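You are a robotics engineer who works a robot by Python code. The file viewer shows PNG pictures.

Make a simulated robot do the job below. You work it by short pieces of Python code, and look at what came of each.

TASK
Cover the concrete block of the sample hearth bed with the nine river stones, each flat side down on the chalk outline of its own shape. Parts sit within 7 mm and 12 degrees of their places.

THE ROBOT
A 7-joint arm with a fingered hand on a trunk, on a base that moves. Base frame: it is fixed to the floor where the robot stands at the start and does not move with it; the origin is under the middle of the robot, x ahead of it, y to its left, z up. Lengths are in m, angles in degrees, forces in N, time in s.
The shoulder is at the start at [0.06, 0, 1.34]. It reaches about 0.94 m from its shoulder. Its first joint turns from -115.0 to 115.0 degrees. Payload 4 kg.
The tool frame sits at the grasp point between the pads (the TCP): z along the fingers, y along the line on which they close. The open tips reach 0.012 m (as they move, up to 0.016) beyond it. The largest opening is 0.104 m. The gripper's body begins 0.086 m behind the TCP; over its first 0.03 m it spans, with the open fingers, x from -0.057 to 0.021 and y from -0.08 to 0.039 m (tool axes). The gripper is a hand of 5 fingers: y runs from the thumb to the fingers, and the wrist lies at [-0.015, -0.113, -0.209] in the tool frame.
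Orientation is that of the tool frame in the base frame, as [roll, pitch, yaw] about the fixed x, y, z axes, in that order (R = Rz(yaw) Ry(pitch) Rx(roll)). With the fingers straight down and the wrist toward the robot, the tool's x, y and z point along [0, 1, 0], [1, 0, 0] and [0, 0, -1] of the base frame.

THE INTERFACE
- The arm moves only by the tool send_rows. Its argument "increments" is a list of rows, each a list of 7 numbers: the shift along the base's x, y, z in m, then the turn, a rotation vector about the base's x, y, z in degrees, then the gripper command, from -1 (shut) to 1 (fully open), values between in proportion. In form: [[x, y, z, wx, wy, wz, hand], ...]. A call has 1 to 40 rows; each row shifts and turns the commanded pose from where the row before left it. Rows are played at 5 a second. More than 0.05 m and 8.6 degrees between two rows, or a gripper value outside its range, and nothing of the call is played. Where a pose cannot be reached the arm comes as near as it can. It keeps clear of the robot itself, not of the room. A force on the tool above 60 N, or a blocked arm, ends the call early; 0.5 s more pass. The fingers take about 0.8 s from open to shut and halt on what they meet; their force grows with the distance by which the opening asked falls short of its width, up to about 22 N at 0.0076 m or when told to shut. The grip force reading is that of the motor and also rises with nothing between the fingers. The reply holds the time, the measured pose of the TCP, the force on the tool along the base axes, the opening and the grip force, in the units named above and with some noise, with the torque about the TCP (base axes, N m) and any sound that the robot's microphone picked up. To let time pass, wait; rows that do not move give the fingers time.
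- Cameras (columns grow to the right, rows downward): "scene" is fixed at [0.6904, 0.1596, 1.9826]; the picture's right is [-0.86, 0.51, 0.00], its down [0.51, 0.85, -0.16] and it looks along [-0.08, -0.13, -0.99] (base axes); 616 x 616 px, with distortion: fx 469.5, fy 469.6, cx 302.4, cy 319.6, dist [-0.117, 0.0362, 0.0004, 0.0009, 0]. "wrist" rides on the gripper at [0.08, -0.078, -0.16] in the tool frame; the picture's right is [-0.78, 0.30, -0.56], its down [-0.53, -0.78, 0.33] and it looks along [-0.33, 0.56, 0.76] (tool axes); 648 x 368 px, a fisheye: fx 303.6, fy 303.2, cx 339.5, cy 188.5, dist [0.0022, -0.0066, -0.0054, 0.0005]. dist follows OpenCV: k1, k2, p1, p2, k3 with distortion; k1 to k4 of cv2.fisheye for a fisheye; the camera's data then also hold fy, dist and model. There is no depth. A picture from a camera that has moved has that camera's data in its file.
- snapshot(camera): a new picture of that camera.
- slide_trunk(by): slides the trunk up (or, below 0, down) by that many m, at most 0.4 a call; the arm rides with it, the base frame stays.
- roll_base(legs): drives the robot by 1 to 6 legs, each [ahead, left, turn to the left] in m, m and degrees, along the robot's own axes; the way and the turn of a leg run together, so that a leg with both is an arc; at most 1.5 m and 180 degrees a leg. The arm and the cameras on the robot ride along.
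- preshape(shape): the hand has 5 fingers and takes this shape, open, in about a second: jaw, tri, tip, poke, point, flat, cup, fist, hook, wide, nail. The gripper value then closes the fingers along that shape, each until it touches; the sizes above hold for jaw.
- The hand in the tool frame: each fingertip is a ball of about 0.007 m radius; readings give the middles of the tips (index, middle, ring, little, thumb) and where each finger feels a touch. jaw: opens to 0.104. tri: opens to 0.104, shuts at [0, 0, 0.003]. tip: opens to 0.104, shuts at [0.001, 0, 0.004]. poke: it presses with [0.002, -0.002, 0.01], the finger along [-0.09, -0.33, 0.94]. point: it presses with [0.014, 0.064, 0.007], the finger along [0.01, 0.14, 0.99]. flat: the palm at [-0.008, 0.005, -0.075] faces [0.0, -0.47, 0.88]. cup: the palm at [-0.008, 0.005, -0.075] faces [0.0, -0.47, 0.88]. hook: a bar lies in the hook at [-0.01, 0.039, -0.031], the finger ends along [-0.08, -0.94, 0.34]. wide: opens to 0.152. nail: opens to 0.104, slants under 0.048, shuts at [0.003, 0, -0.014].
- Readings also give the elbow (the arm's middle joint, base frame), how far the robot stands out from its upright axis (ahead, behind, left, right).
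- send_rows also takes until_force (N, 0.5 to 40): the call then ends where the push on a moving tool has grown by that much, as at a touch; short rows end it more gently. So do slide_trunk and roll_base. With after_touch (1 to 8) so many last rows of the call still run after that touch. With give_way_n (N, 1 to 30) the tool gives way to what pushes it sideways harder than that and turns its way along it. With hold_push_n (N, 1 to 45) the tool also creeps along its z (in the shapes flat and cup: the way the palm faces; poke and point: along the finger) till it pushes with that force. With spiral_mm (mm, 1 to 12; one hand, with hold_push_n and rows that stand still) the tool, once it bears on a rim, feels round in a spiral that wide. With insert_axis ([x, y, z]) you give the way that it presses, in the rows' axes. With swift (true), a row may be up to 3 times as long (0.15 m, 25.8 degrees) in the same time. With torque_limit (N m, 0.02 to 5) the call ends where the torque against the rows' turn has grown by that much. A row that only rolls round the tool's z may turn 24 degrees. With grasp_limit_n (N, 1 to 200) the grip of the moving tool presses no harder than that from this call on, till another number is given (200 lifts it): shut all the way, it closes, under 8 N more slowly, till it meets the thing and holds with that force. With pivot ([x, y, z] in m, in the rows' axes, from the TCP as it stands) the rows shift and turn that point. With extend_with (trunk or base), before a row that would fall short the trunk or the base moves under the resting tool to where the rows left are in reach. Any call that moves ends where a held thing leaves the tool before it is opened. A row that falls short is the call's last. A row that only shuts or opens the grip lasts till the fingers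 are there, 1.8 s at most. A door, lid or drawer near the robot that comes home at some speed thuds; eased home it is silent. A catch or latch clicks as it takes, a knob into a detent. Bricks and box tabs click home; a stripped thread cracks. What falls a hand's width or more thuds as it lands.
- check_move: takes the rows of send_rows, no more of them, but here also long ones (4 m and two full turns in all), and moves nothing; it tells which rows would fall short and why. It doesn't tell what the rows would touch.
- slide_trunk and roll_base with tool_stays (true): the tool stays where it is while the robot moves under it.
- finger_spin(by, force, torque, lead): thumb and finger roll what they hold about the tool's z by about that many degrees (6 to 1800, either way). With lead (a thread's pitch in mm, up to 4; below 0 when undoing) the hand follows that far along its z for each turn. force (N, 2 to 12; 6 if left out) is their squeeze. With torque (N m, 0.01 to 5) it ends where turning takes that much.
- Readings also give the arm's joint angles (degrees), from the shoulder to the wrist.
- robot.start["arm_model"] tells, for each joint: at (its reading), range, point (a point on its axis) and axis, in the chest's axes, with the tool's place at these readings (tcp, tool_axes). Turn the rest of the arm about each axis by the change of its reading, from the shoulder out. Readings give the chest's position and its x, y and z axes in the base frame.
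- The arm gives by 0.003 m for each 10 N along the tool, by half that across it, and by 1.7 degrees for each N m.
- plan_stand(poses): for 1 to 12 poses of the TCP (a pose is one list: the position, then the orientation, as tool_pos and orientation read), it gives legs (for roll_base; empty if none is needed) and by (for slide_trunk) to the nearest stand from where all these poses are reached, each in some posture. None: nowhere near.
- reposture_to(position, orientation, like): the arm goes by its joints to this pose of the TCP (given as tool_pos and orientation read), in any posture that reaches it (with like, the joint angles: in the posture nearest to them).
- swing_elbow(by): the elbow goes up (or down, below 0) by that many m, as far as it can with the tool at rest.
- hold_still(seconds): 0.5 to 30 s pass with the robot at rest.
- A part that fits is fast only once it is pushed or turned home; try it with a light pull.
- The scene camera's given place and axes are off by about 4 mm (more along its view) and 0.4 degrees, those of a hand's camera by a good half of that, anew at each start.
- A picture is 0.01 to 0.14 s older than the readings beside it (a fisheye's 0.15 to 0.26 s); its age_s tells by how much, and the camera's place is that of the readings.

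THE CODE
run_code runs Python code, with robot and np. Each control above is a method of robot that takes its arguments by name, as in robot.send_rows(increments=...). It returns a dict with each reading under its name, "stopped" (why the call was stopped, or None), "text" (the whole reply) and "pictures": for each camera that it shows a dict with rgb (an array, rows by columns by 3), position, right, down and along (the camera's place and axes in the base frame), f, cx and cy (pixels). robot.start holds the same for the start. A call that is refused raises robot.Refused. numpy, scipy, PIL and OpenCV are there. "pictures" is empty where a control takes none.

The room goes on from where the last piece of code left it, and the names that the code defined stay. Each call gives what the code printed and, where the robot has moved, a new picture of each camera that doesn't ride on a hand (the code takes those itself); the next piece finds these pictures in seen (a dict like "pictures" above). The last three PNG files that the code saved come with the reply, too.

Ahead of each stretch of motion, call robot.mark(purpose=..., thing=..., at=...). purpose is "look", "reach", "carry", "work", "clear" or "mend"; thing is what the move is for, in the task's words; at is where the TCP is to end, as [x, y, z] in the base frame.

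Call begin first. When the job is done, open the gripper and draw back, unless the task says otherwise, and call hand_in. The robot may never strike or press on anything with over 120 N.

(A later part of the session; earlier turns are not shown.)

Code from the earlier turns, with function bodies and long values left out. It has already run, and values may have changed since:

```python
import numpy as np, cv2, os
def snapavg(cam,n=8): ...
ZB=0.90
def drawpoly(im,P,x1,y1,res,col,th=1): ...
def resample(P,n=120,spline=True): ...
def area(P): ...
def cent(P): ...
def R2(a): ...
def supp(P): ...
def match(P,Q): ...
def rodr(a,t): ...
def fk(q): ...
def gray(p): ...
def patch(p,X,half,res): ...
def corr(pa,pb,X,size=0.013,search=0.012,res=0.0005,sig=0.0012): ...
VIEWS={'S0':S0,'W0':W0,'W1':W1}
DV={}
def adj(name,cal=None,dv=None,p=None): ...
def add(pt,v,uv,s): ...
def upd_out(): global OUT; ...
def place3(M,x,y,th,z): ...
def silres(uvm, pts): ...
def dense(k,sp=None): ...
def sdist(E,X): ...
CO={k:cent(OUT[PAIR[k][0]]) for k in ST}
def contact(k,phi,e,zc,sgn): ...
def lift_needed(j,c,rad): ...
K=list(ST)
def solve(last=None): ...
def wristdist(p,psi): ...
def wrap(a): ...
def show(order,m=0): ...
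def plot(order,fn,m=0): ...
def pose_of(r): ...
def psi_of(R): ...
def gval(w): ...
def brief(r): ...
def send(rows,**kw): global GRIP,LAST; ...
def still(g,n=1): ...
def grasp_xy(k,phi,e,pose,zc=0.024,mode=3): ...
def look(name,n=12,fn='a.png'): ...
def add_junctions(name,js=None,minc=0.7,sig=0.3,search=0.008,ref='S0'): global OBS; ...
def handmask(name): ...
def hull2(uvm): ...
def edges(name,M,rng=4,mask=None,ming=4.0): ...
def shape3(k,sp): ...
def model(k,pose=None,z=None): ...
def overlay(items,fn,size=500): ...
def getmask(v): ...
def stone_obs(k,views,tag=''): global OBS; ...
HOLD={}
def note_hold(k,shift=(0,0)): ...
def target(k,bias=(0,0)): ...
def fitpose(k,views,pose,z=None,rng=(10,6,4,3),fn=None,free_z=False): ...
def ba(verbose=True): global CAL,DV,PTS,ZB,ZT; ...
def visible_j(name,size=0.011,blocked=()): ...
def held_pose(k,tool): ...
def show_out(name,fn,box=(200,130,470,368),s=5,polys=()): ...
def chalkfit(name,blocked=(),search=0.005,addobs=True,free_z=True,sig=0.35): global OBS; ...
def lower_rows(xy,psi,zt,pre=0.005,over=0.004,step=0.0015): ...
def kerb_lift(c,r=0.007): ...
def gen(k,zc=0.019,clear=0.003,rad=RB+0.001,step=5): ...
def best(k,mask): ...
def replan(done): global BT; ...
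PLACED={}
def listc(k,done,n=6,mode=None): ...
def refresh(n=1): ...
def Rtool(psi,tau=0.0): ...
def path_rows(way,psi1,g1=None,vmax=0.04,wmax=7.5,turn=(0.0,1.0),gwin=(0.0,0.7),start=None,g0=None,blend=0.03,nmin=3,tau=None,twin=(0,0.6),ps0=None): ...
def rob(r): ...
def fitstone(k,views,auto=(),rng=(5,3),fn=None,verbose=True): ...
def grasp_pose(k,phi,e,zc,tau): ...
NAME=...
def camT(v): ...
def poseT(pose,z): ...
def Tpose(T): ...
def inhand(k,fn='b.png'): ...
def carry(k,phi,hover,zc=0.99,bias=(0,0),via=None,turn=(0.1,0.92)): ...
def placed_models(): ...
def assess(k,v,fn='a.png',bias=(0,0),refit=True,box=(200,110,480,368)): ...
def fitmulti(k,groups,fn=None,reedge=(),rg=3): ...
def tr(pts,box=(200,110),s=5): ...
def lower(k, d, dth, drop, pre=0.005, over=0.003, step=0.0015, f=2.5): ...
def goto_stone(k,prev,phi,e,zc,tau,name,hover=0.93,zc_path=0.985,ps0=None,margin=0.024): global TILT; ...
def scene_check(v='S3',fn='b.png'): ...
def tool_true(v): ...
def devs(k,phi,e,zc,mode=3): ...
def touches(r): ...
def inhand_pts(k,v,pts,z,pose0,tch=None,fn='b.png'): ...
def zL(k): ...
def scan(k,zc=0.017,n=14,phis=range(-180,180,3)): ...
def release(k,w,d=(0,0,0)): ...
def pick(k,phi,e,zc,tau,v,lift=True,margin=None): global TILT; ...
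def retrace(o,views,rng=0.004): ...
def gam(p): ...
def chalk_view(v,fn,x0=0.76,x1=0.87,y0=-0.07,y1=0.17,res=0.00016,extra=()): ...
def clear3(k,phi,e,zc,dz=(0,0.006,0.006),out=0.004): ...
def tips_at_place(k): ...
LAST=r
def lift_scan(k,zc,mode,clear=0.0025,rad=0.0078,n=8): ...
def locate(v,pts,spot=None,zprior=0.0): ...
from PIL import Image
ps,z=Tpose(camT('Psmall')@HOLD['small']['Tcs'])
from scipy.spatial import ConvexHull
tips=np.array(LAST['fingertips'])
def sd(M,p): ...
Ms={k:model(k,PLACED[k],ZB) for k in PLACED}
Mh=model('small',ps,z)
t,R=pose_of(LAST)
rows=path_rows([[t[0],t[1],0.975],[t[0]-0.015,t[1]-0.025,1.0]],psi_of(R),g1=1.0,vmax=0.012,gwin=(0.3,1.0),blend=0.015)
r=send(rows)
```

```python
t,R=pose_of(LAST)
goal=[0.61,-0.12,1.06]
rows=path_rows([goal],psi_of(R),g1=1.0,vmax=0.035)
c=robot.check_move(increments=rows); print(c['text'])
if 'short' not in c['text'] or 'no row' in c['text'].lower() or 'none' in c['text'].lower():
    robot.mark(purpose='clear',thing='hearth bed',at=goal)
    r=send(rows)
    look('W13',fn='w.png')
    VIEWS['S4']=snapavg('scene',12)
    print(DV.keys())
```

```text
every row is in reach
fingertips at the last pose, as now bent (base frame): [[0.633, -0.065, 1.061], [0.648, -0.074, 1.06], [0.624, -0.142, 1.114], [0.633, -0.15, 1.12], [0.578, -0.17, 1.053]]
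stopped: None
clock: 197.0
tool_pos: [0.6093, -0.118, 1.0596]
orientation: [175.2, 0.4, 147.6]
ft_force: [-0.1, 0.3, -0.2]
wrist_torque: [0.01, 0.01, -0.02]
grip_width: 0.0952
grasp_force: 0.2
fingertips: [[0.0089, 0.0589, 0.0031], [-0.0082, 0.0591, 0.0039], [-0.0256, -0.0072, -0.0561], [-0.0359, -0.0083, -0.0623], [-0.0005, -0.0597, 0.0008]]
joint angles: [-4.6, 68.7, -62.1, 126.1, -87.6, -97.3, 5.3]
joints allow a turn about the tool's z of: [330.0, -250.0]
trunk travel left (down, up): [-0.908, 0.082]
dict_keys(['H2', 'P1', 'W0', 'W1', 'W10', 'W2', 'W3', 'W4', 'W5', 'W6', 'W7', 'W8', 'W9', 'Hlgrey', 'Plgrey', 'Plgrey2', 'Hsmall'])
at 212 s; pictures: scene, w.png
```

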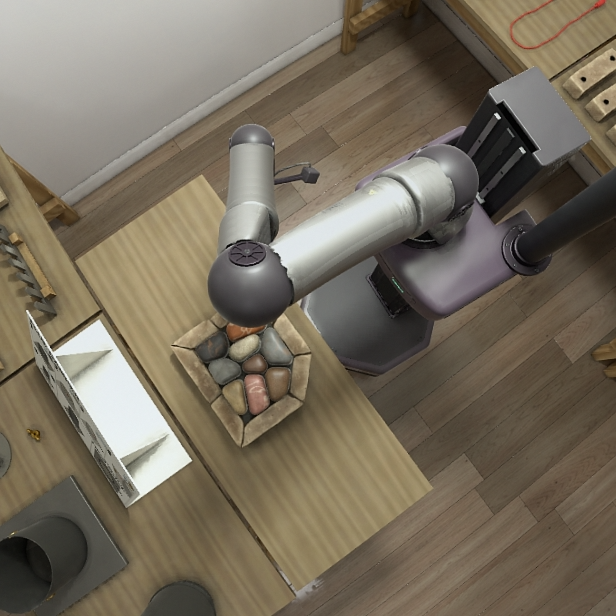

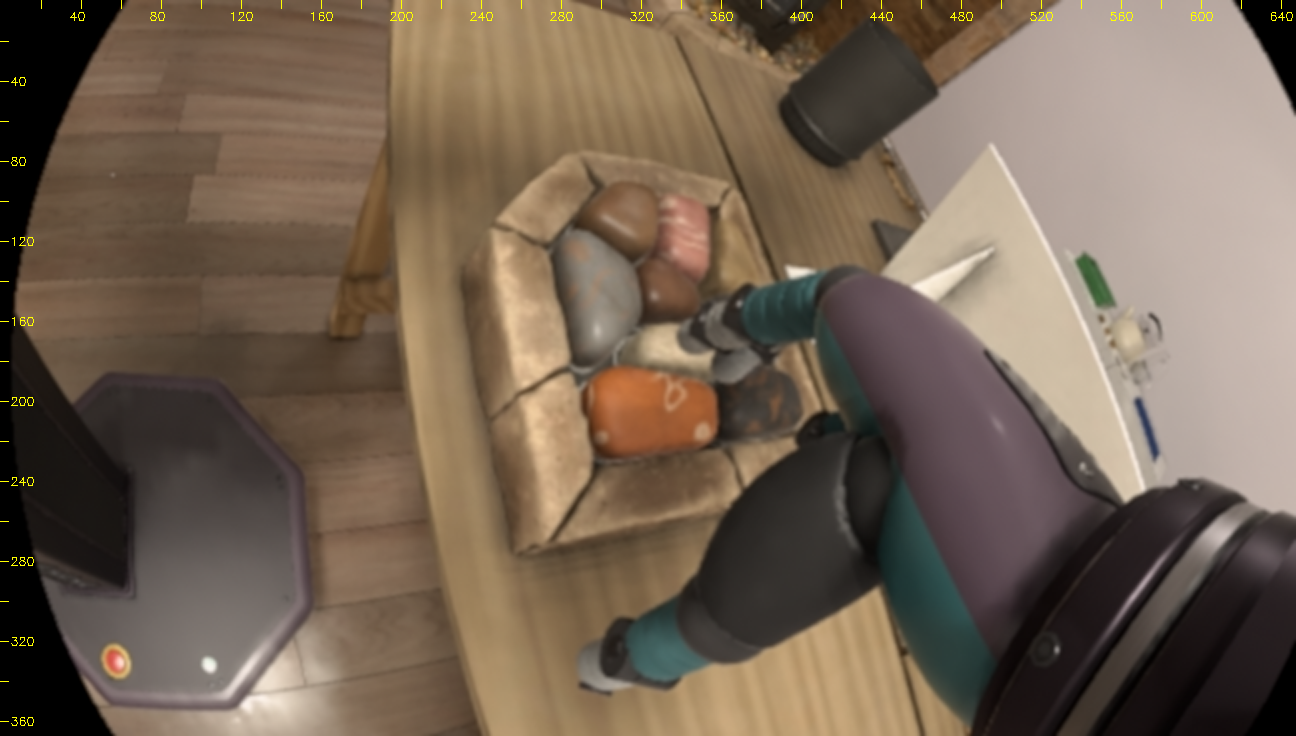

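```python
scene_check('S4','b.png')
show_out('W13','a.png',box=(250,70,430,250),s=7,polys=placed_models())
for k in K:
    for vs in (['S4'],['W12'],['W13']):
        try:
            p,z,E=fitpose(k,vs,PLACED[k],z=ZB,rng=(4,3))
            print(k,vs,((p-[*CO[k],0])*[1e3,1e3,1]).round(1),round((z-ZB)*1e3,1))
        except Exception as e: print(k,vs,'err',e)
```

```text
orange pose [ 0.7175 -0.0397 -0.0333] z 0.8992 rms 0.51
orange ['S4'] [ 0.1 -2.2 -0. ] 0.0
orange pose [ 0.7175 -0.039   2.6473] z 0.8992 rms 1.45
orange ['W12'] [ 0.1 -1.5  2.6] -0.0
orange pose [ 0.7191 -0.036  -1.3142] z 0.8992 rms 0.84
orange ['W13'] [ 1.7  1.5 -1.3] 0.0
lgrey pose [ 0.8123  0.0277 -4.7272] z 0.8992 rms 0.45
lgrey ['S4'] [-2.   0.2 -4.7] 0.0
lgrey pose [ 0.8134  0.0275 -0.3071] z 0.8992 rms 1.14
lgrey ['W12'] [-0.9 -0.1 -0.3] -0.0
lgrey ['W13'] err division by zero
black pose [ 0.8084 -0.0321  3.1614] z 0.8992 rms 0.78
black ['S4'] [-1.2 -1.6  3.2] 0.0
black pose [ 0.81   -0.0309  0.8729] z 0.8992 rms 0.98
black ['W12'] [ 0.4 -0.4  0.9] 0.0
black pose [ 0.8123 -0.0296 -7.2752] z 0.8992 rms 0.82
black ['W13'] [ 2.7  0.9 -7.3] 0.0
tan pose [0.8169 0.0913 0.5996] z 0.8992 rms 0.55
tan ['S4'] [-0.3  1.6  0.6] 0.0
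tan pose [0.8174 0.0911 2.3563] z 0.8992 rms 1.07
tan ['W12'] [0.1 1.4 2.4] 0.0
tan pose [ 0.8218  0.0956 -2.7077] z 0.8992 rms 0.78
tan ['W13'] [ 4.6  5.9 -2.7] -0.0
small pose [0.7479 0.0521 0.6603] z 0.8992 rms 0.7
small ['S4'] [0.5 2.3 0.7] 0.0
small pose [0.746  0.0505 0.516 ] z 0.8992 rms 1.24
small ['W12'] [-1.3  0.7  0.5] 0.0
small pose [0.7473 0.0558 9.0525] z 0.8992 rms 0.8
small ['W13'] [-0.1  6.   9.1] -0.0
grey pose [ 0.6891  0.0438 -0.5938] z 0.8992 rms 0.65
grey ['S4'] [ 0.2  0.2 -0.6] 0.0
grey pose [ 0.689   0.0428 -0.4923] z 0.8992 rms 0.94
grey ['W12'] [ 0.2 -0.8 -0.5] 0.0
grey pose [0.6915 0.0455 1.4984] z 0.8992 rms 0.88
grey ['W13'] [2.6 1.8 1.5] -0.0
brown pose [0.7227 0.1107 1.062 ] z 0.8992 rms 0.61
brown ['S4'] [2.1 0.6 1.1] 0.0
brown pose [ 0.7225  0.1123 -1.2072] z 0.8992 rms 0.64
brown ['W12'] [ 1.9  2.2 -1.2] 0.0
brown pose [0.7247 0.1142 0.6351] z 0.8992 rms 0.69
brown ['W13'] [4.1 4.1 0.6] 0.0
pink pose [0.7752 0.1105 0.2634] z 0.8992 rms 0.59
pink ['S4'] [-0.9  1.1  0.3] 0.0
pink pose [0.7783 0.1109 2.566 ] z 0.8992 rms 0.9
pink ['W12'] [2.3 1.5 2.6] 0.0
pink pose [ 0.7781  0.1107 -0.817 ] z 0.8992 rms 1.09
pink ['W13'] [ 2.   1.3 -0.8] 0.0
cream pose [0.747  0.0071 1.5035] z 0.8992 rms 0.67
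cream ['S4'] [-2.2 -0.4  1.5] 0.0
cream pose [0.7487 0.0072 0.1205] z 0.8992 rms 1.01
cream ['W12'] [-0.6 -0.2  0.1] 0.0
cream pose [0.7471 0.0081 5.0123] z 0.8992 rms 1.42
cream ['W13'] [-2.1  0.6  5. ] -0.0
at 212 s; pictures: b.png, a.png
```

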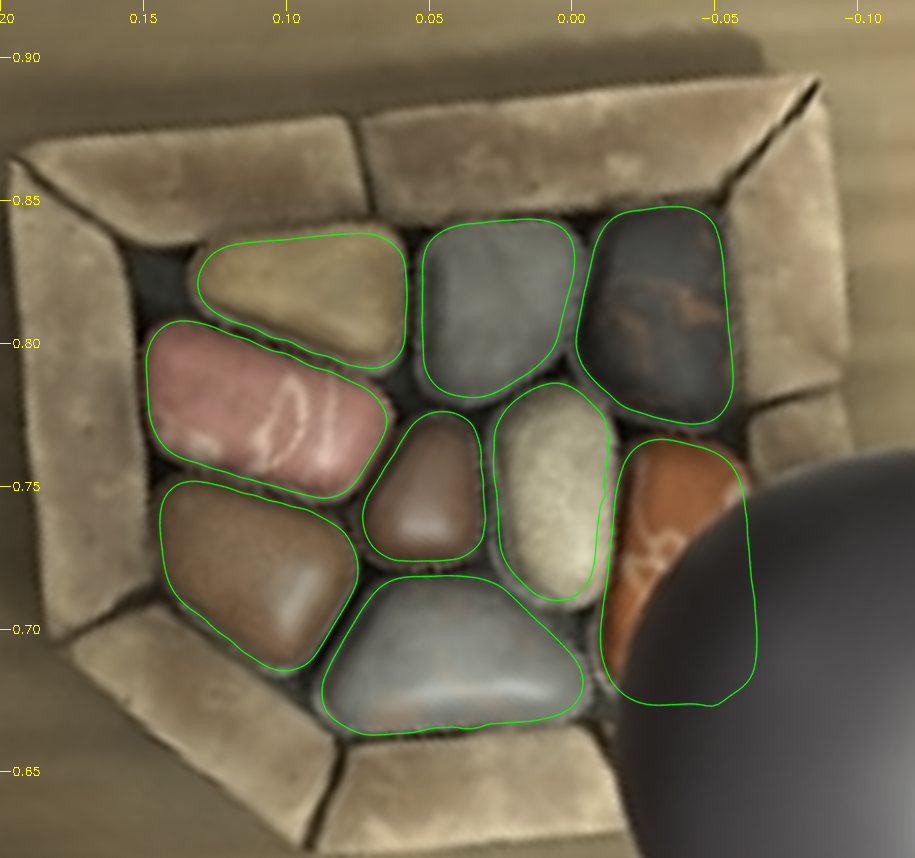

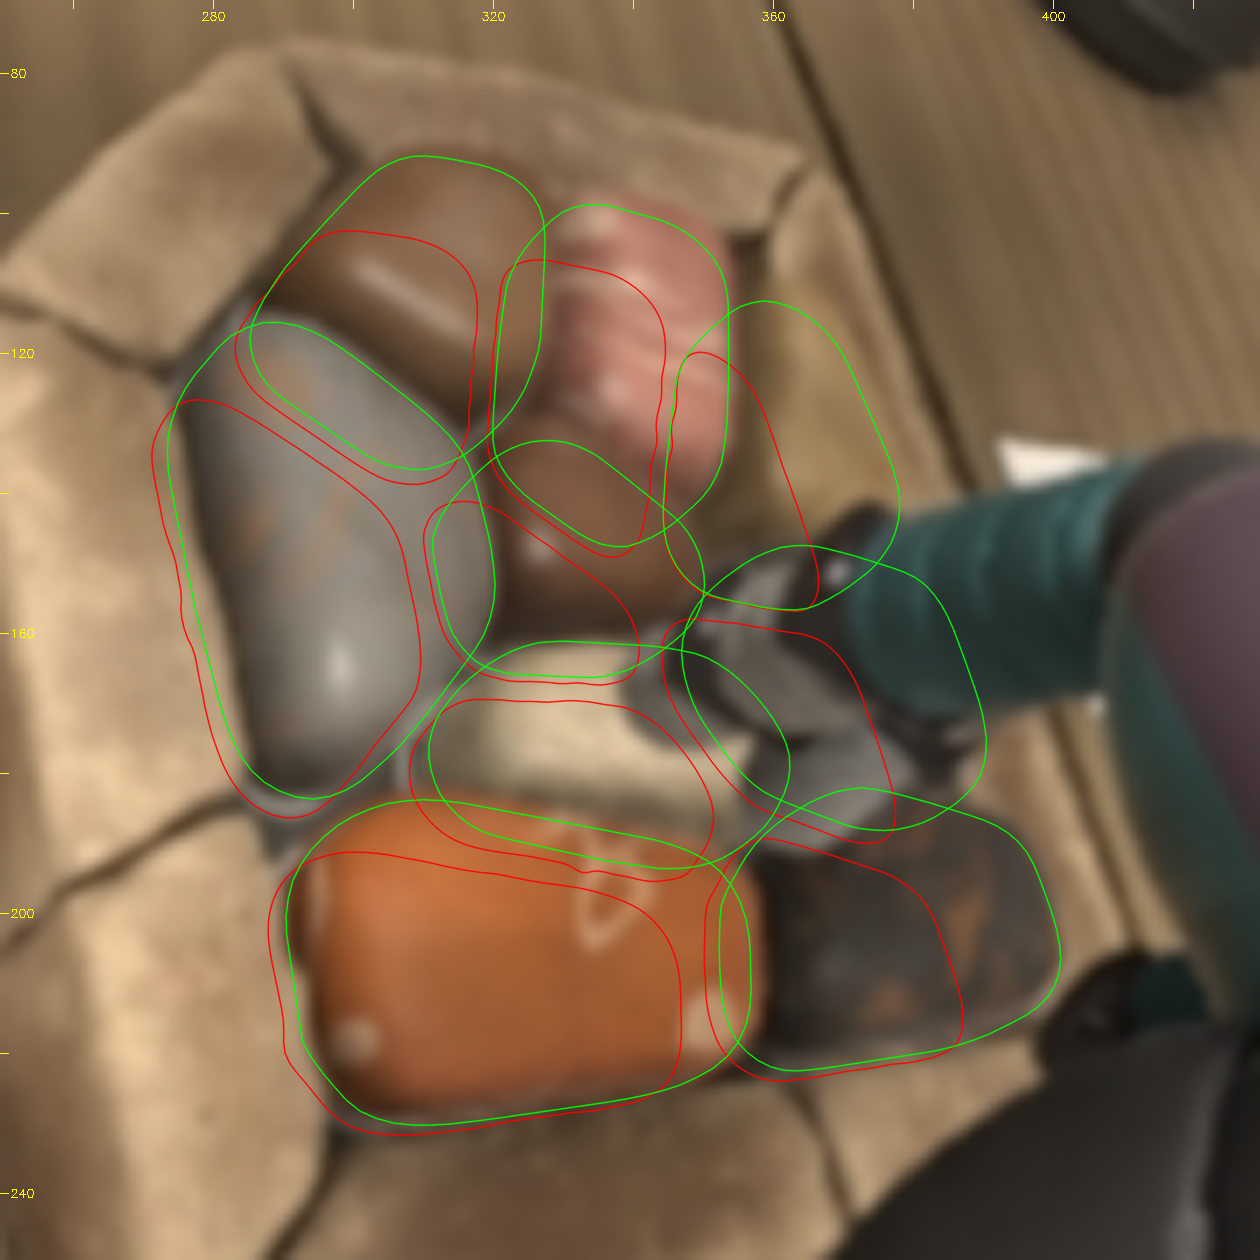

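```python
for k in ('small','cream','pink'):
    p,z,E=fitpose(k,['S4','W12'],PLACED[k],z=ZB,rng=(4,3,2),free_z=True,fn='a.png' if k=='small' else None)
    print(k,((p-[*CO[k],0])*[1e3,1e3,1]).round(1),'height',round((z-ZB)*1e3,1))
a=np.asarray(VIEWS['S0']['rgb']).astype(np.uint8); b=np.asarray(VIEWS['S4']['rgb']).astype(np.uint8)
Image.fromarray(np.hstack([a,b])).resize((1848,924),Image.LANCZOS).save('b.png')
Image.fromarray(np.asarray(VIEWS['W12']['rgb']).astype(np.uint8)[185:295,240:360]).resize((1200,1100),Image.BICUBIC).save('w.png')
```

```text
small pose [0.7469 0.051  3.1161] z 0.8984 rms 0.65
small [-0.4  1.2  3.1] height -0.8
cream pose [0.7466 0.0068 1.0514] z 0.9025 rms 0.72
cream [-2.6 -0.6  1.1] height 3.4
pink pose [0.7752 0.1086 0.7946] z 0.9034 rms 0.58
pink [-0.8 -0.8  0.8] height 4.2
at 212 s; pictures: a.png, b.png, w.png
```

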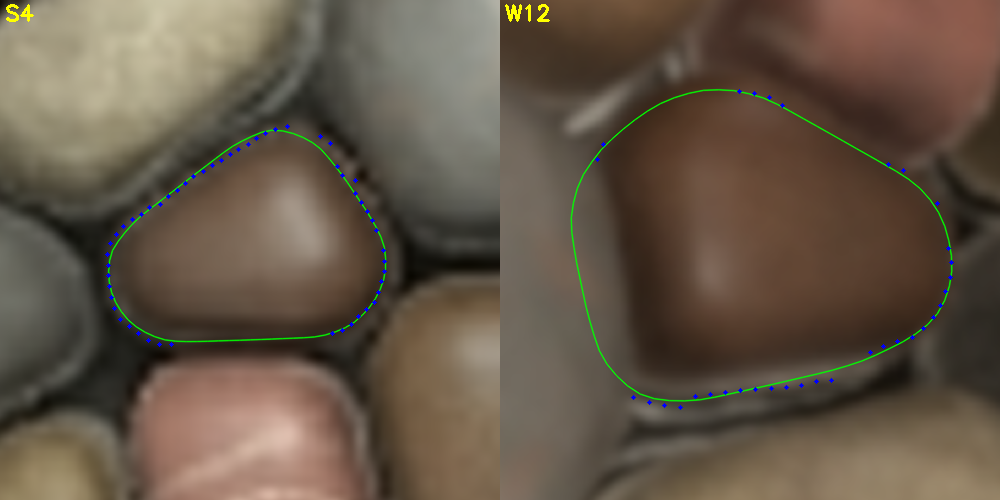

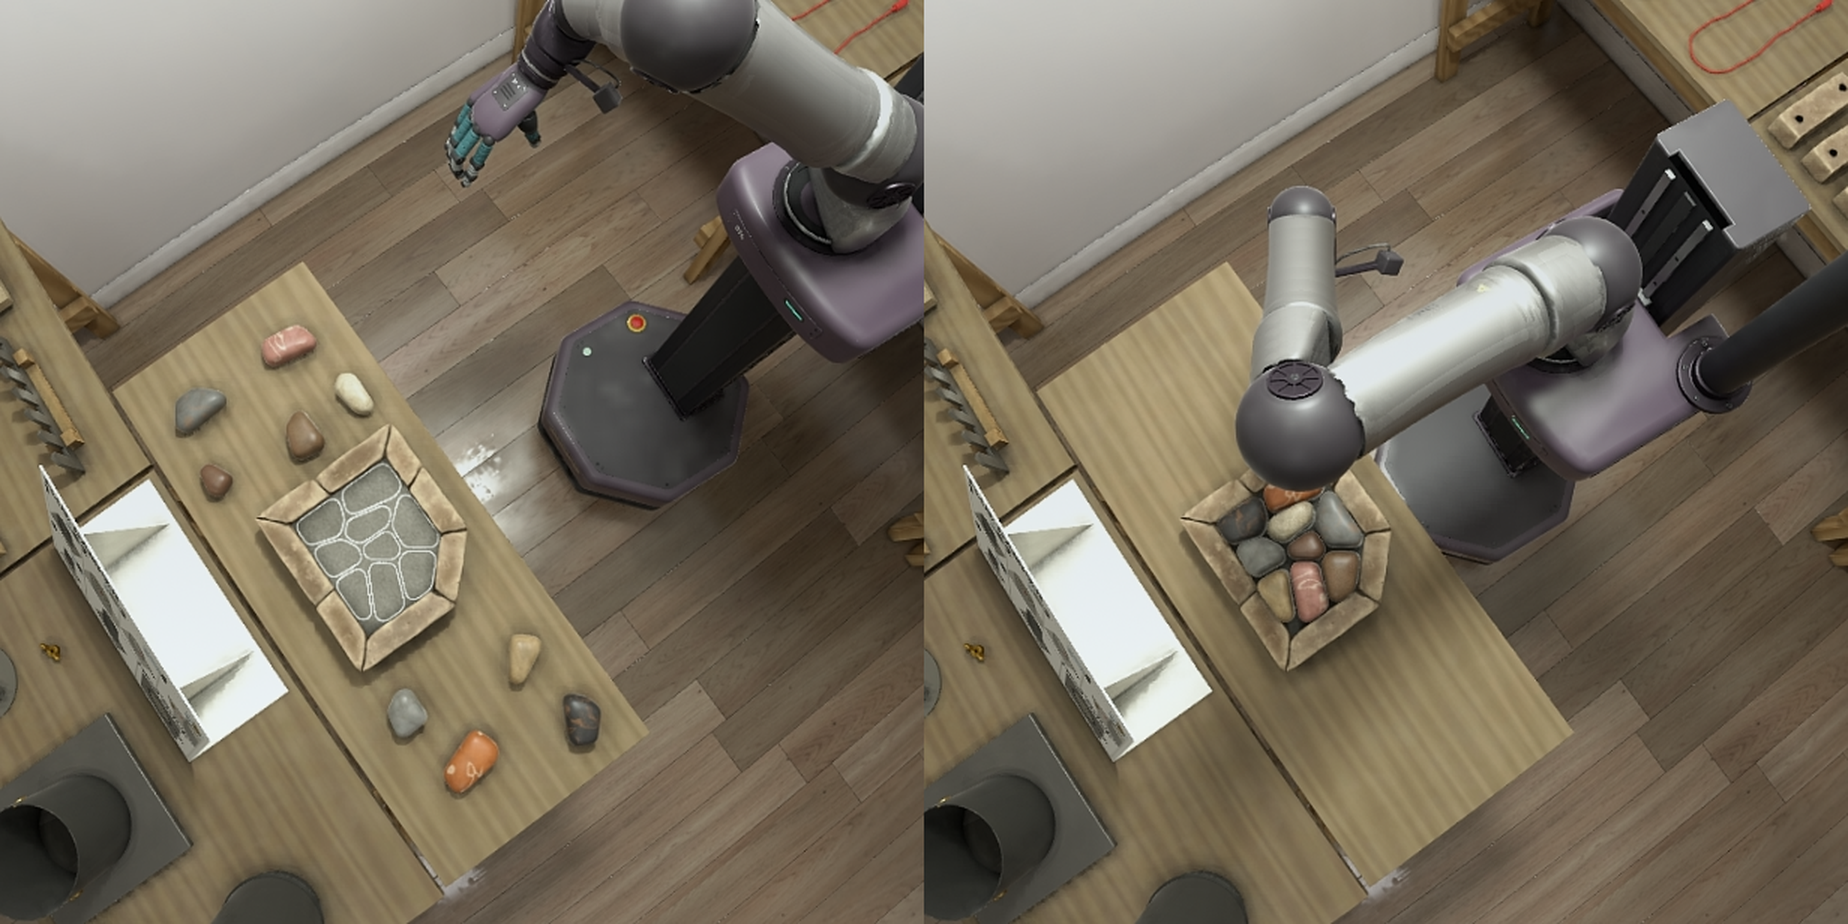

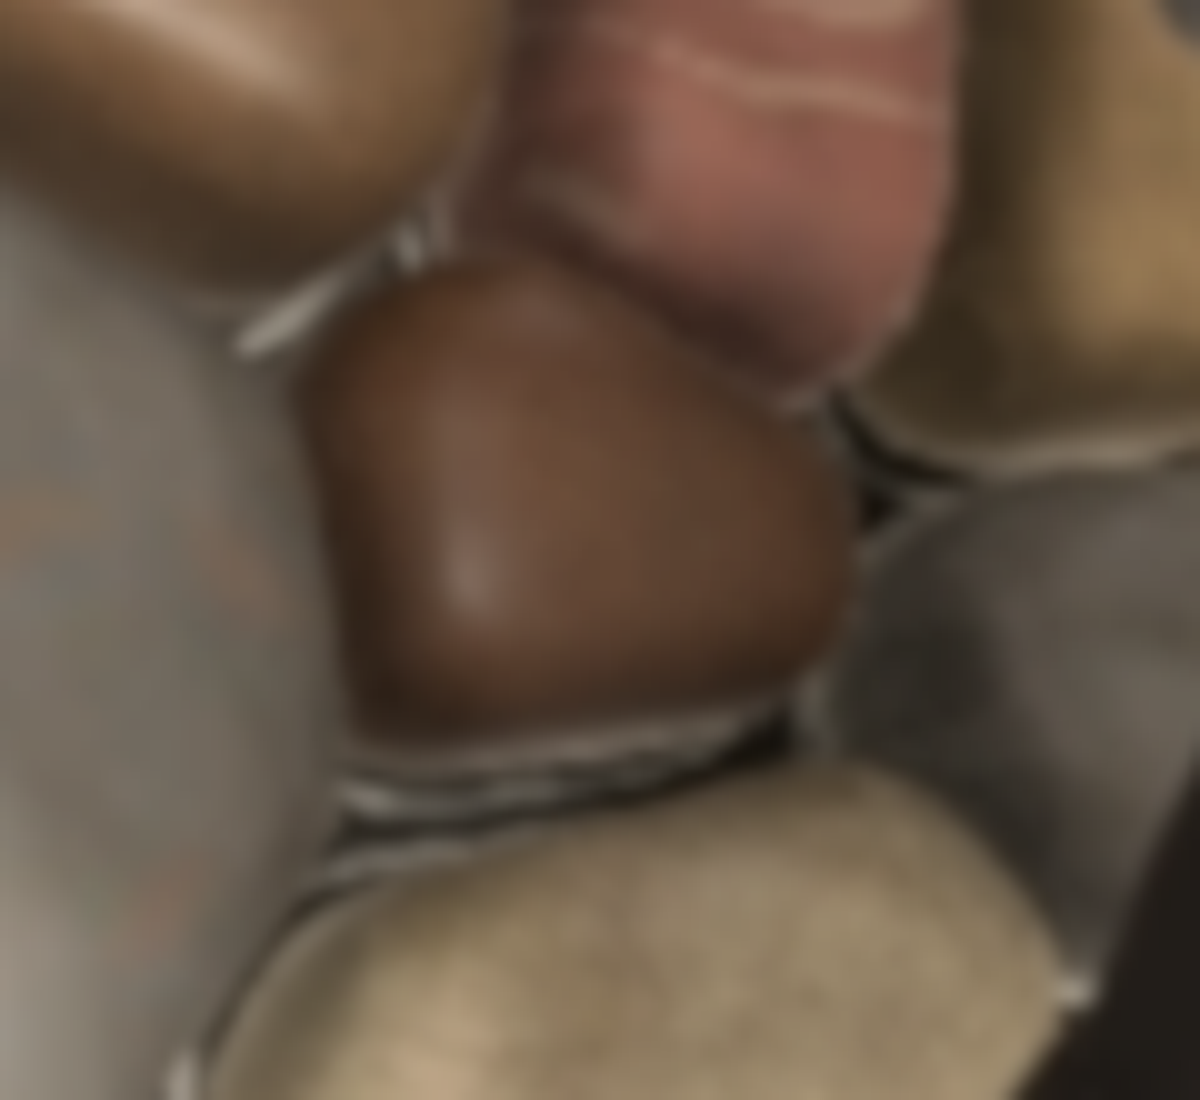

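Request:
hand_in()

```text
Handed in.
```

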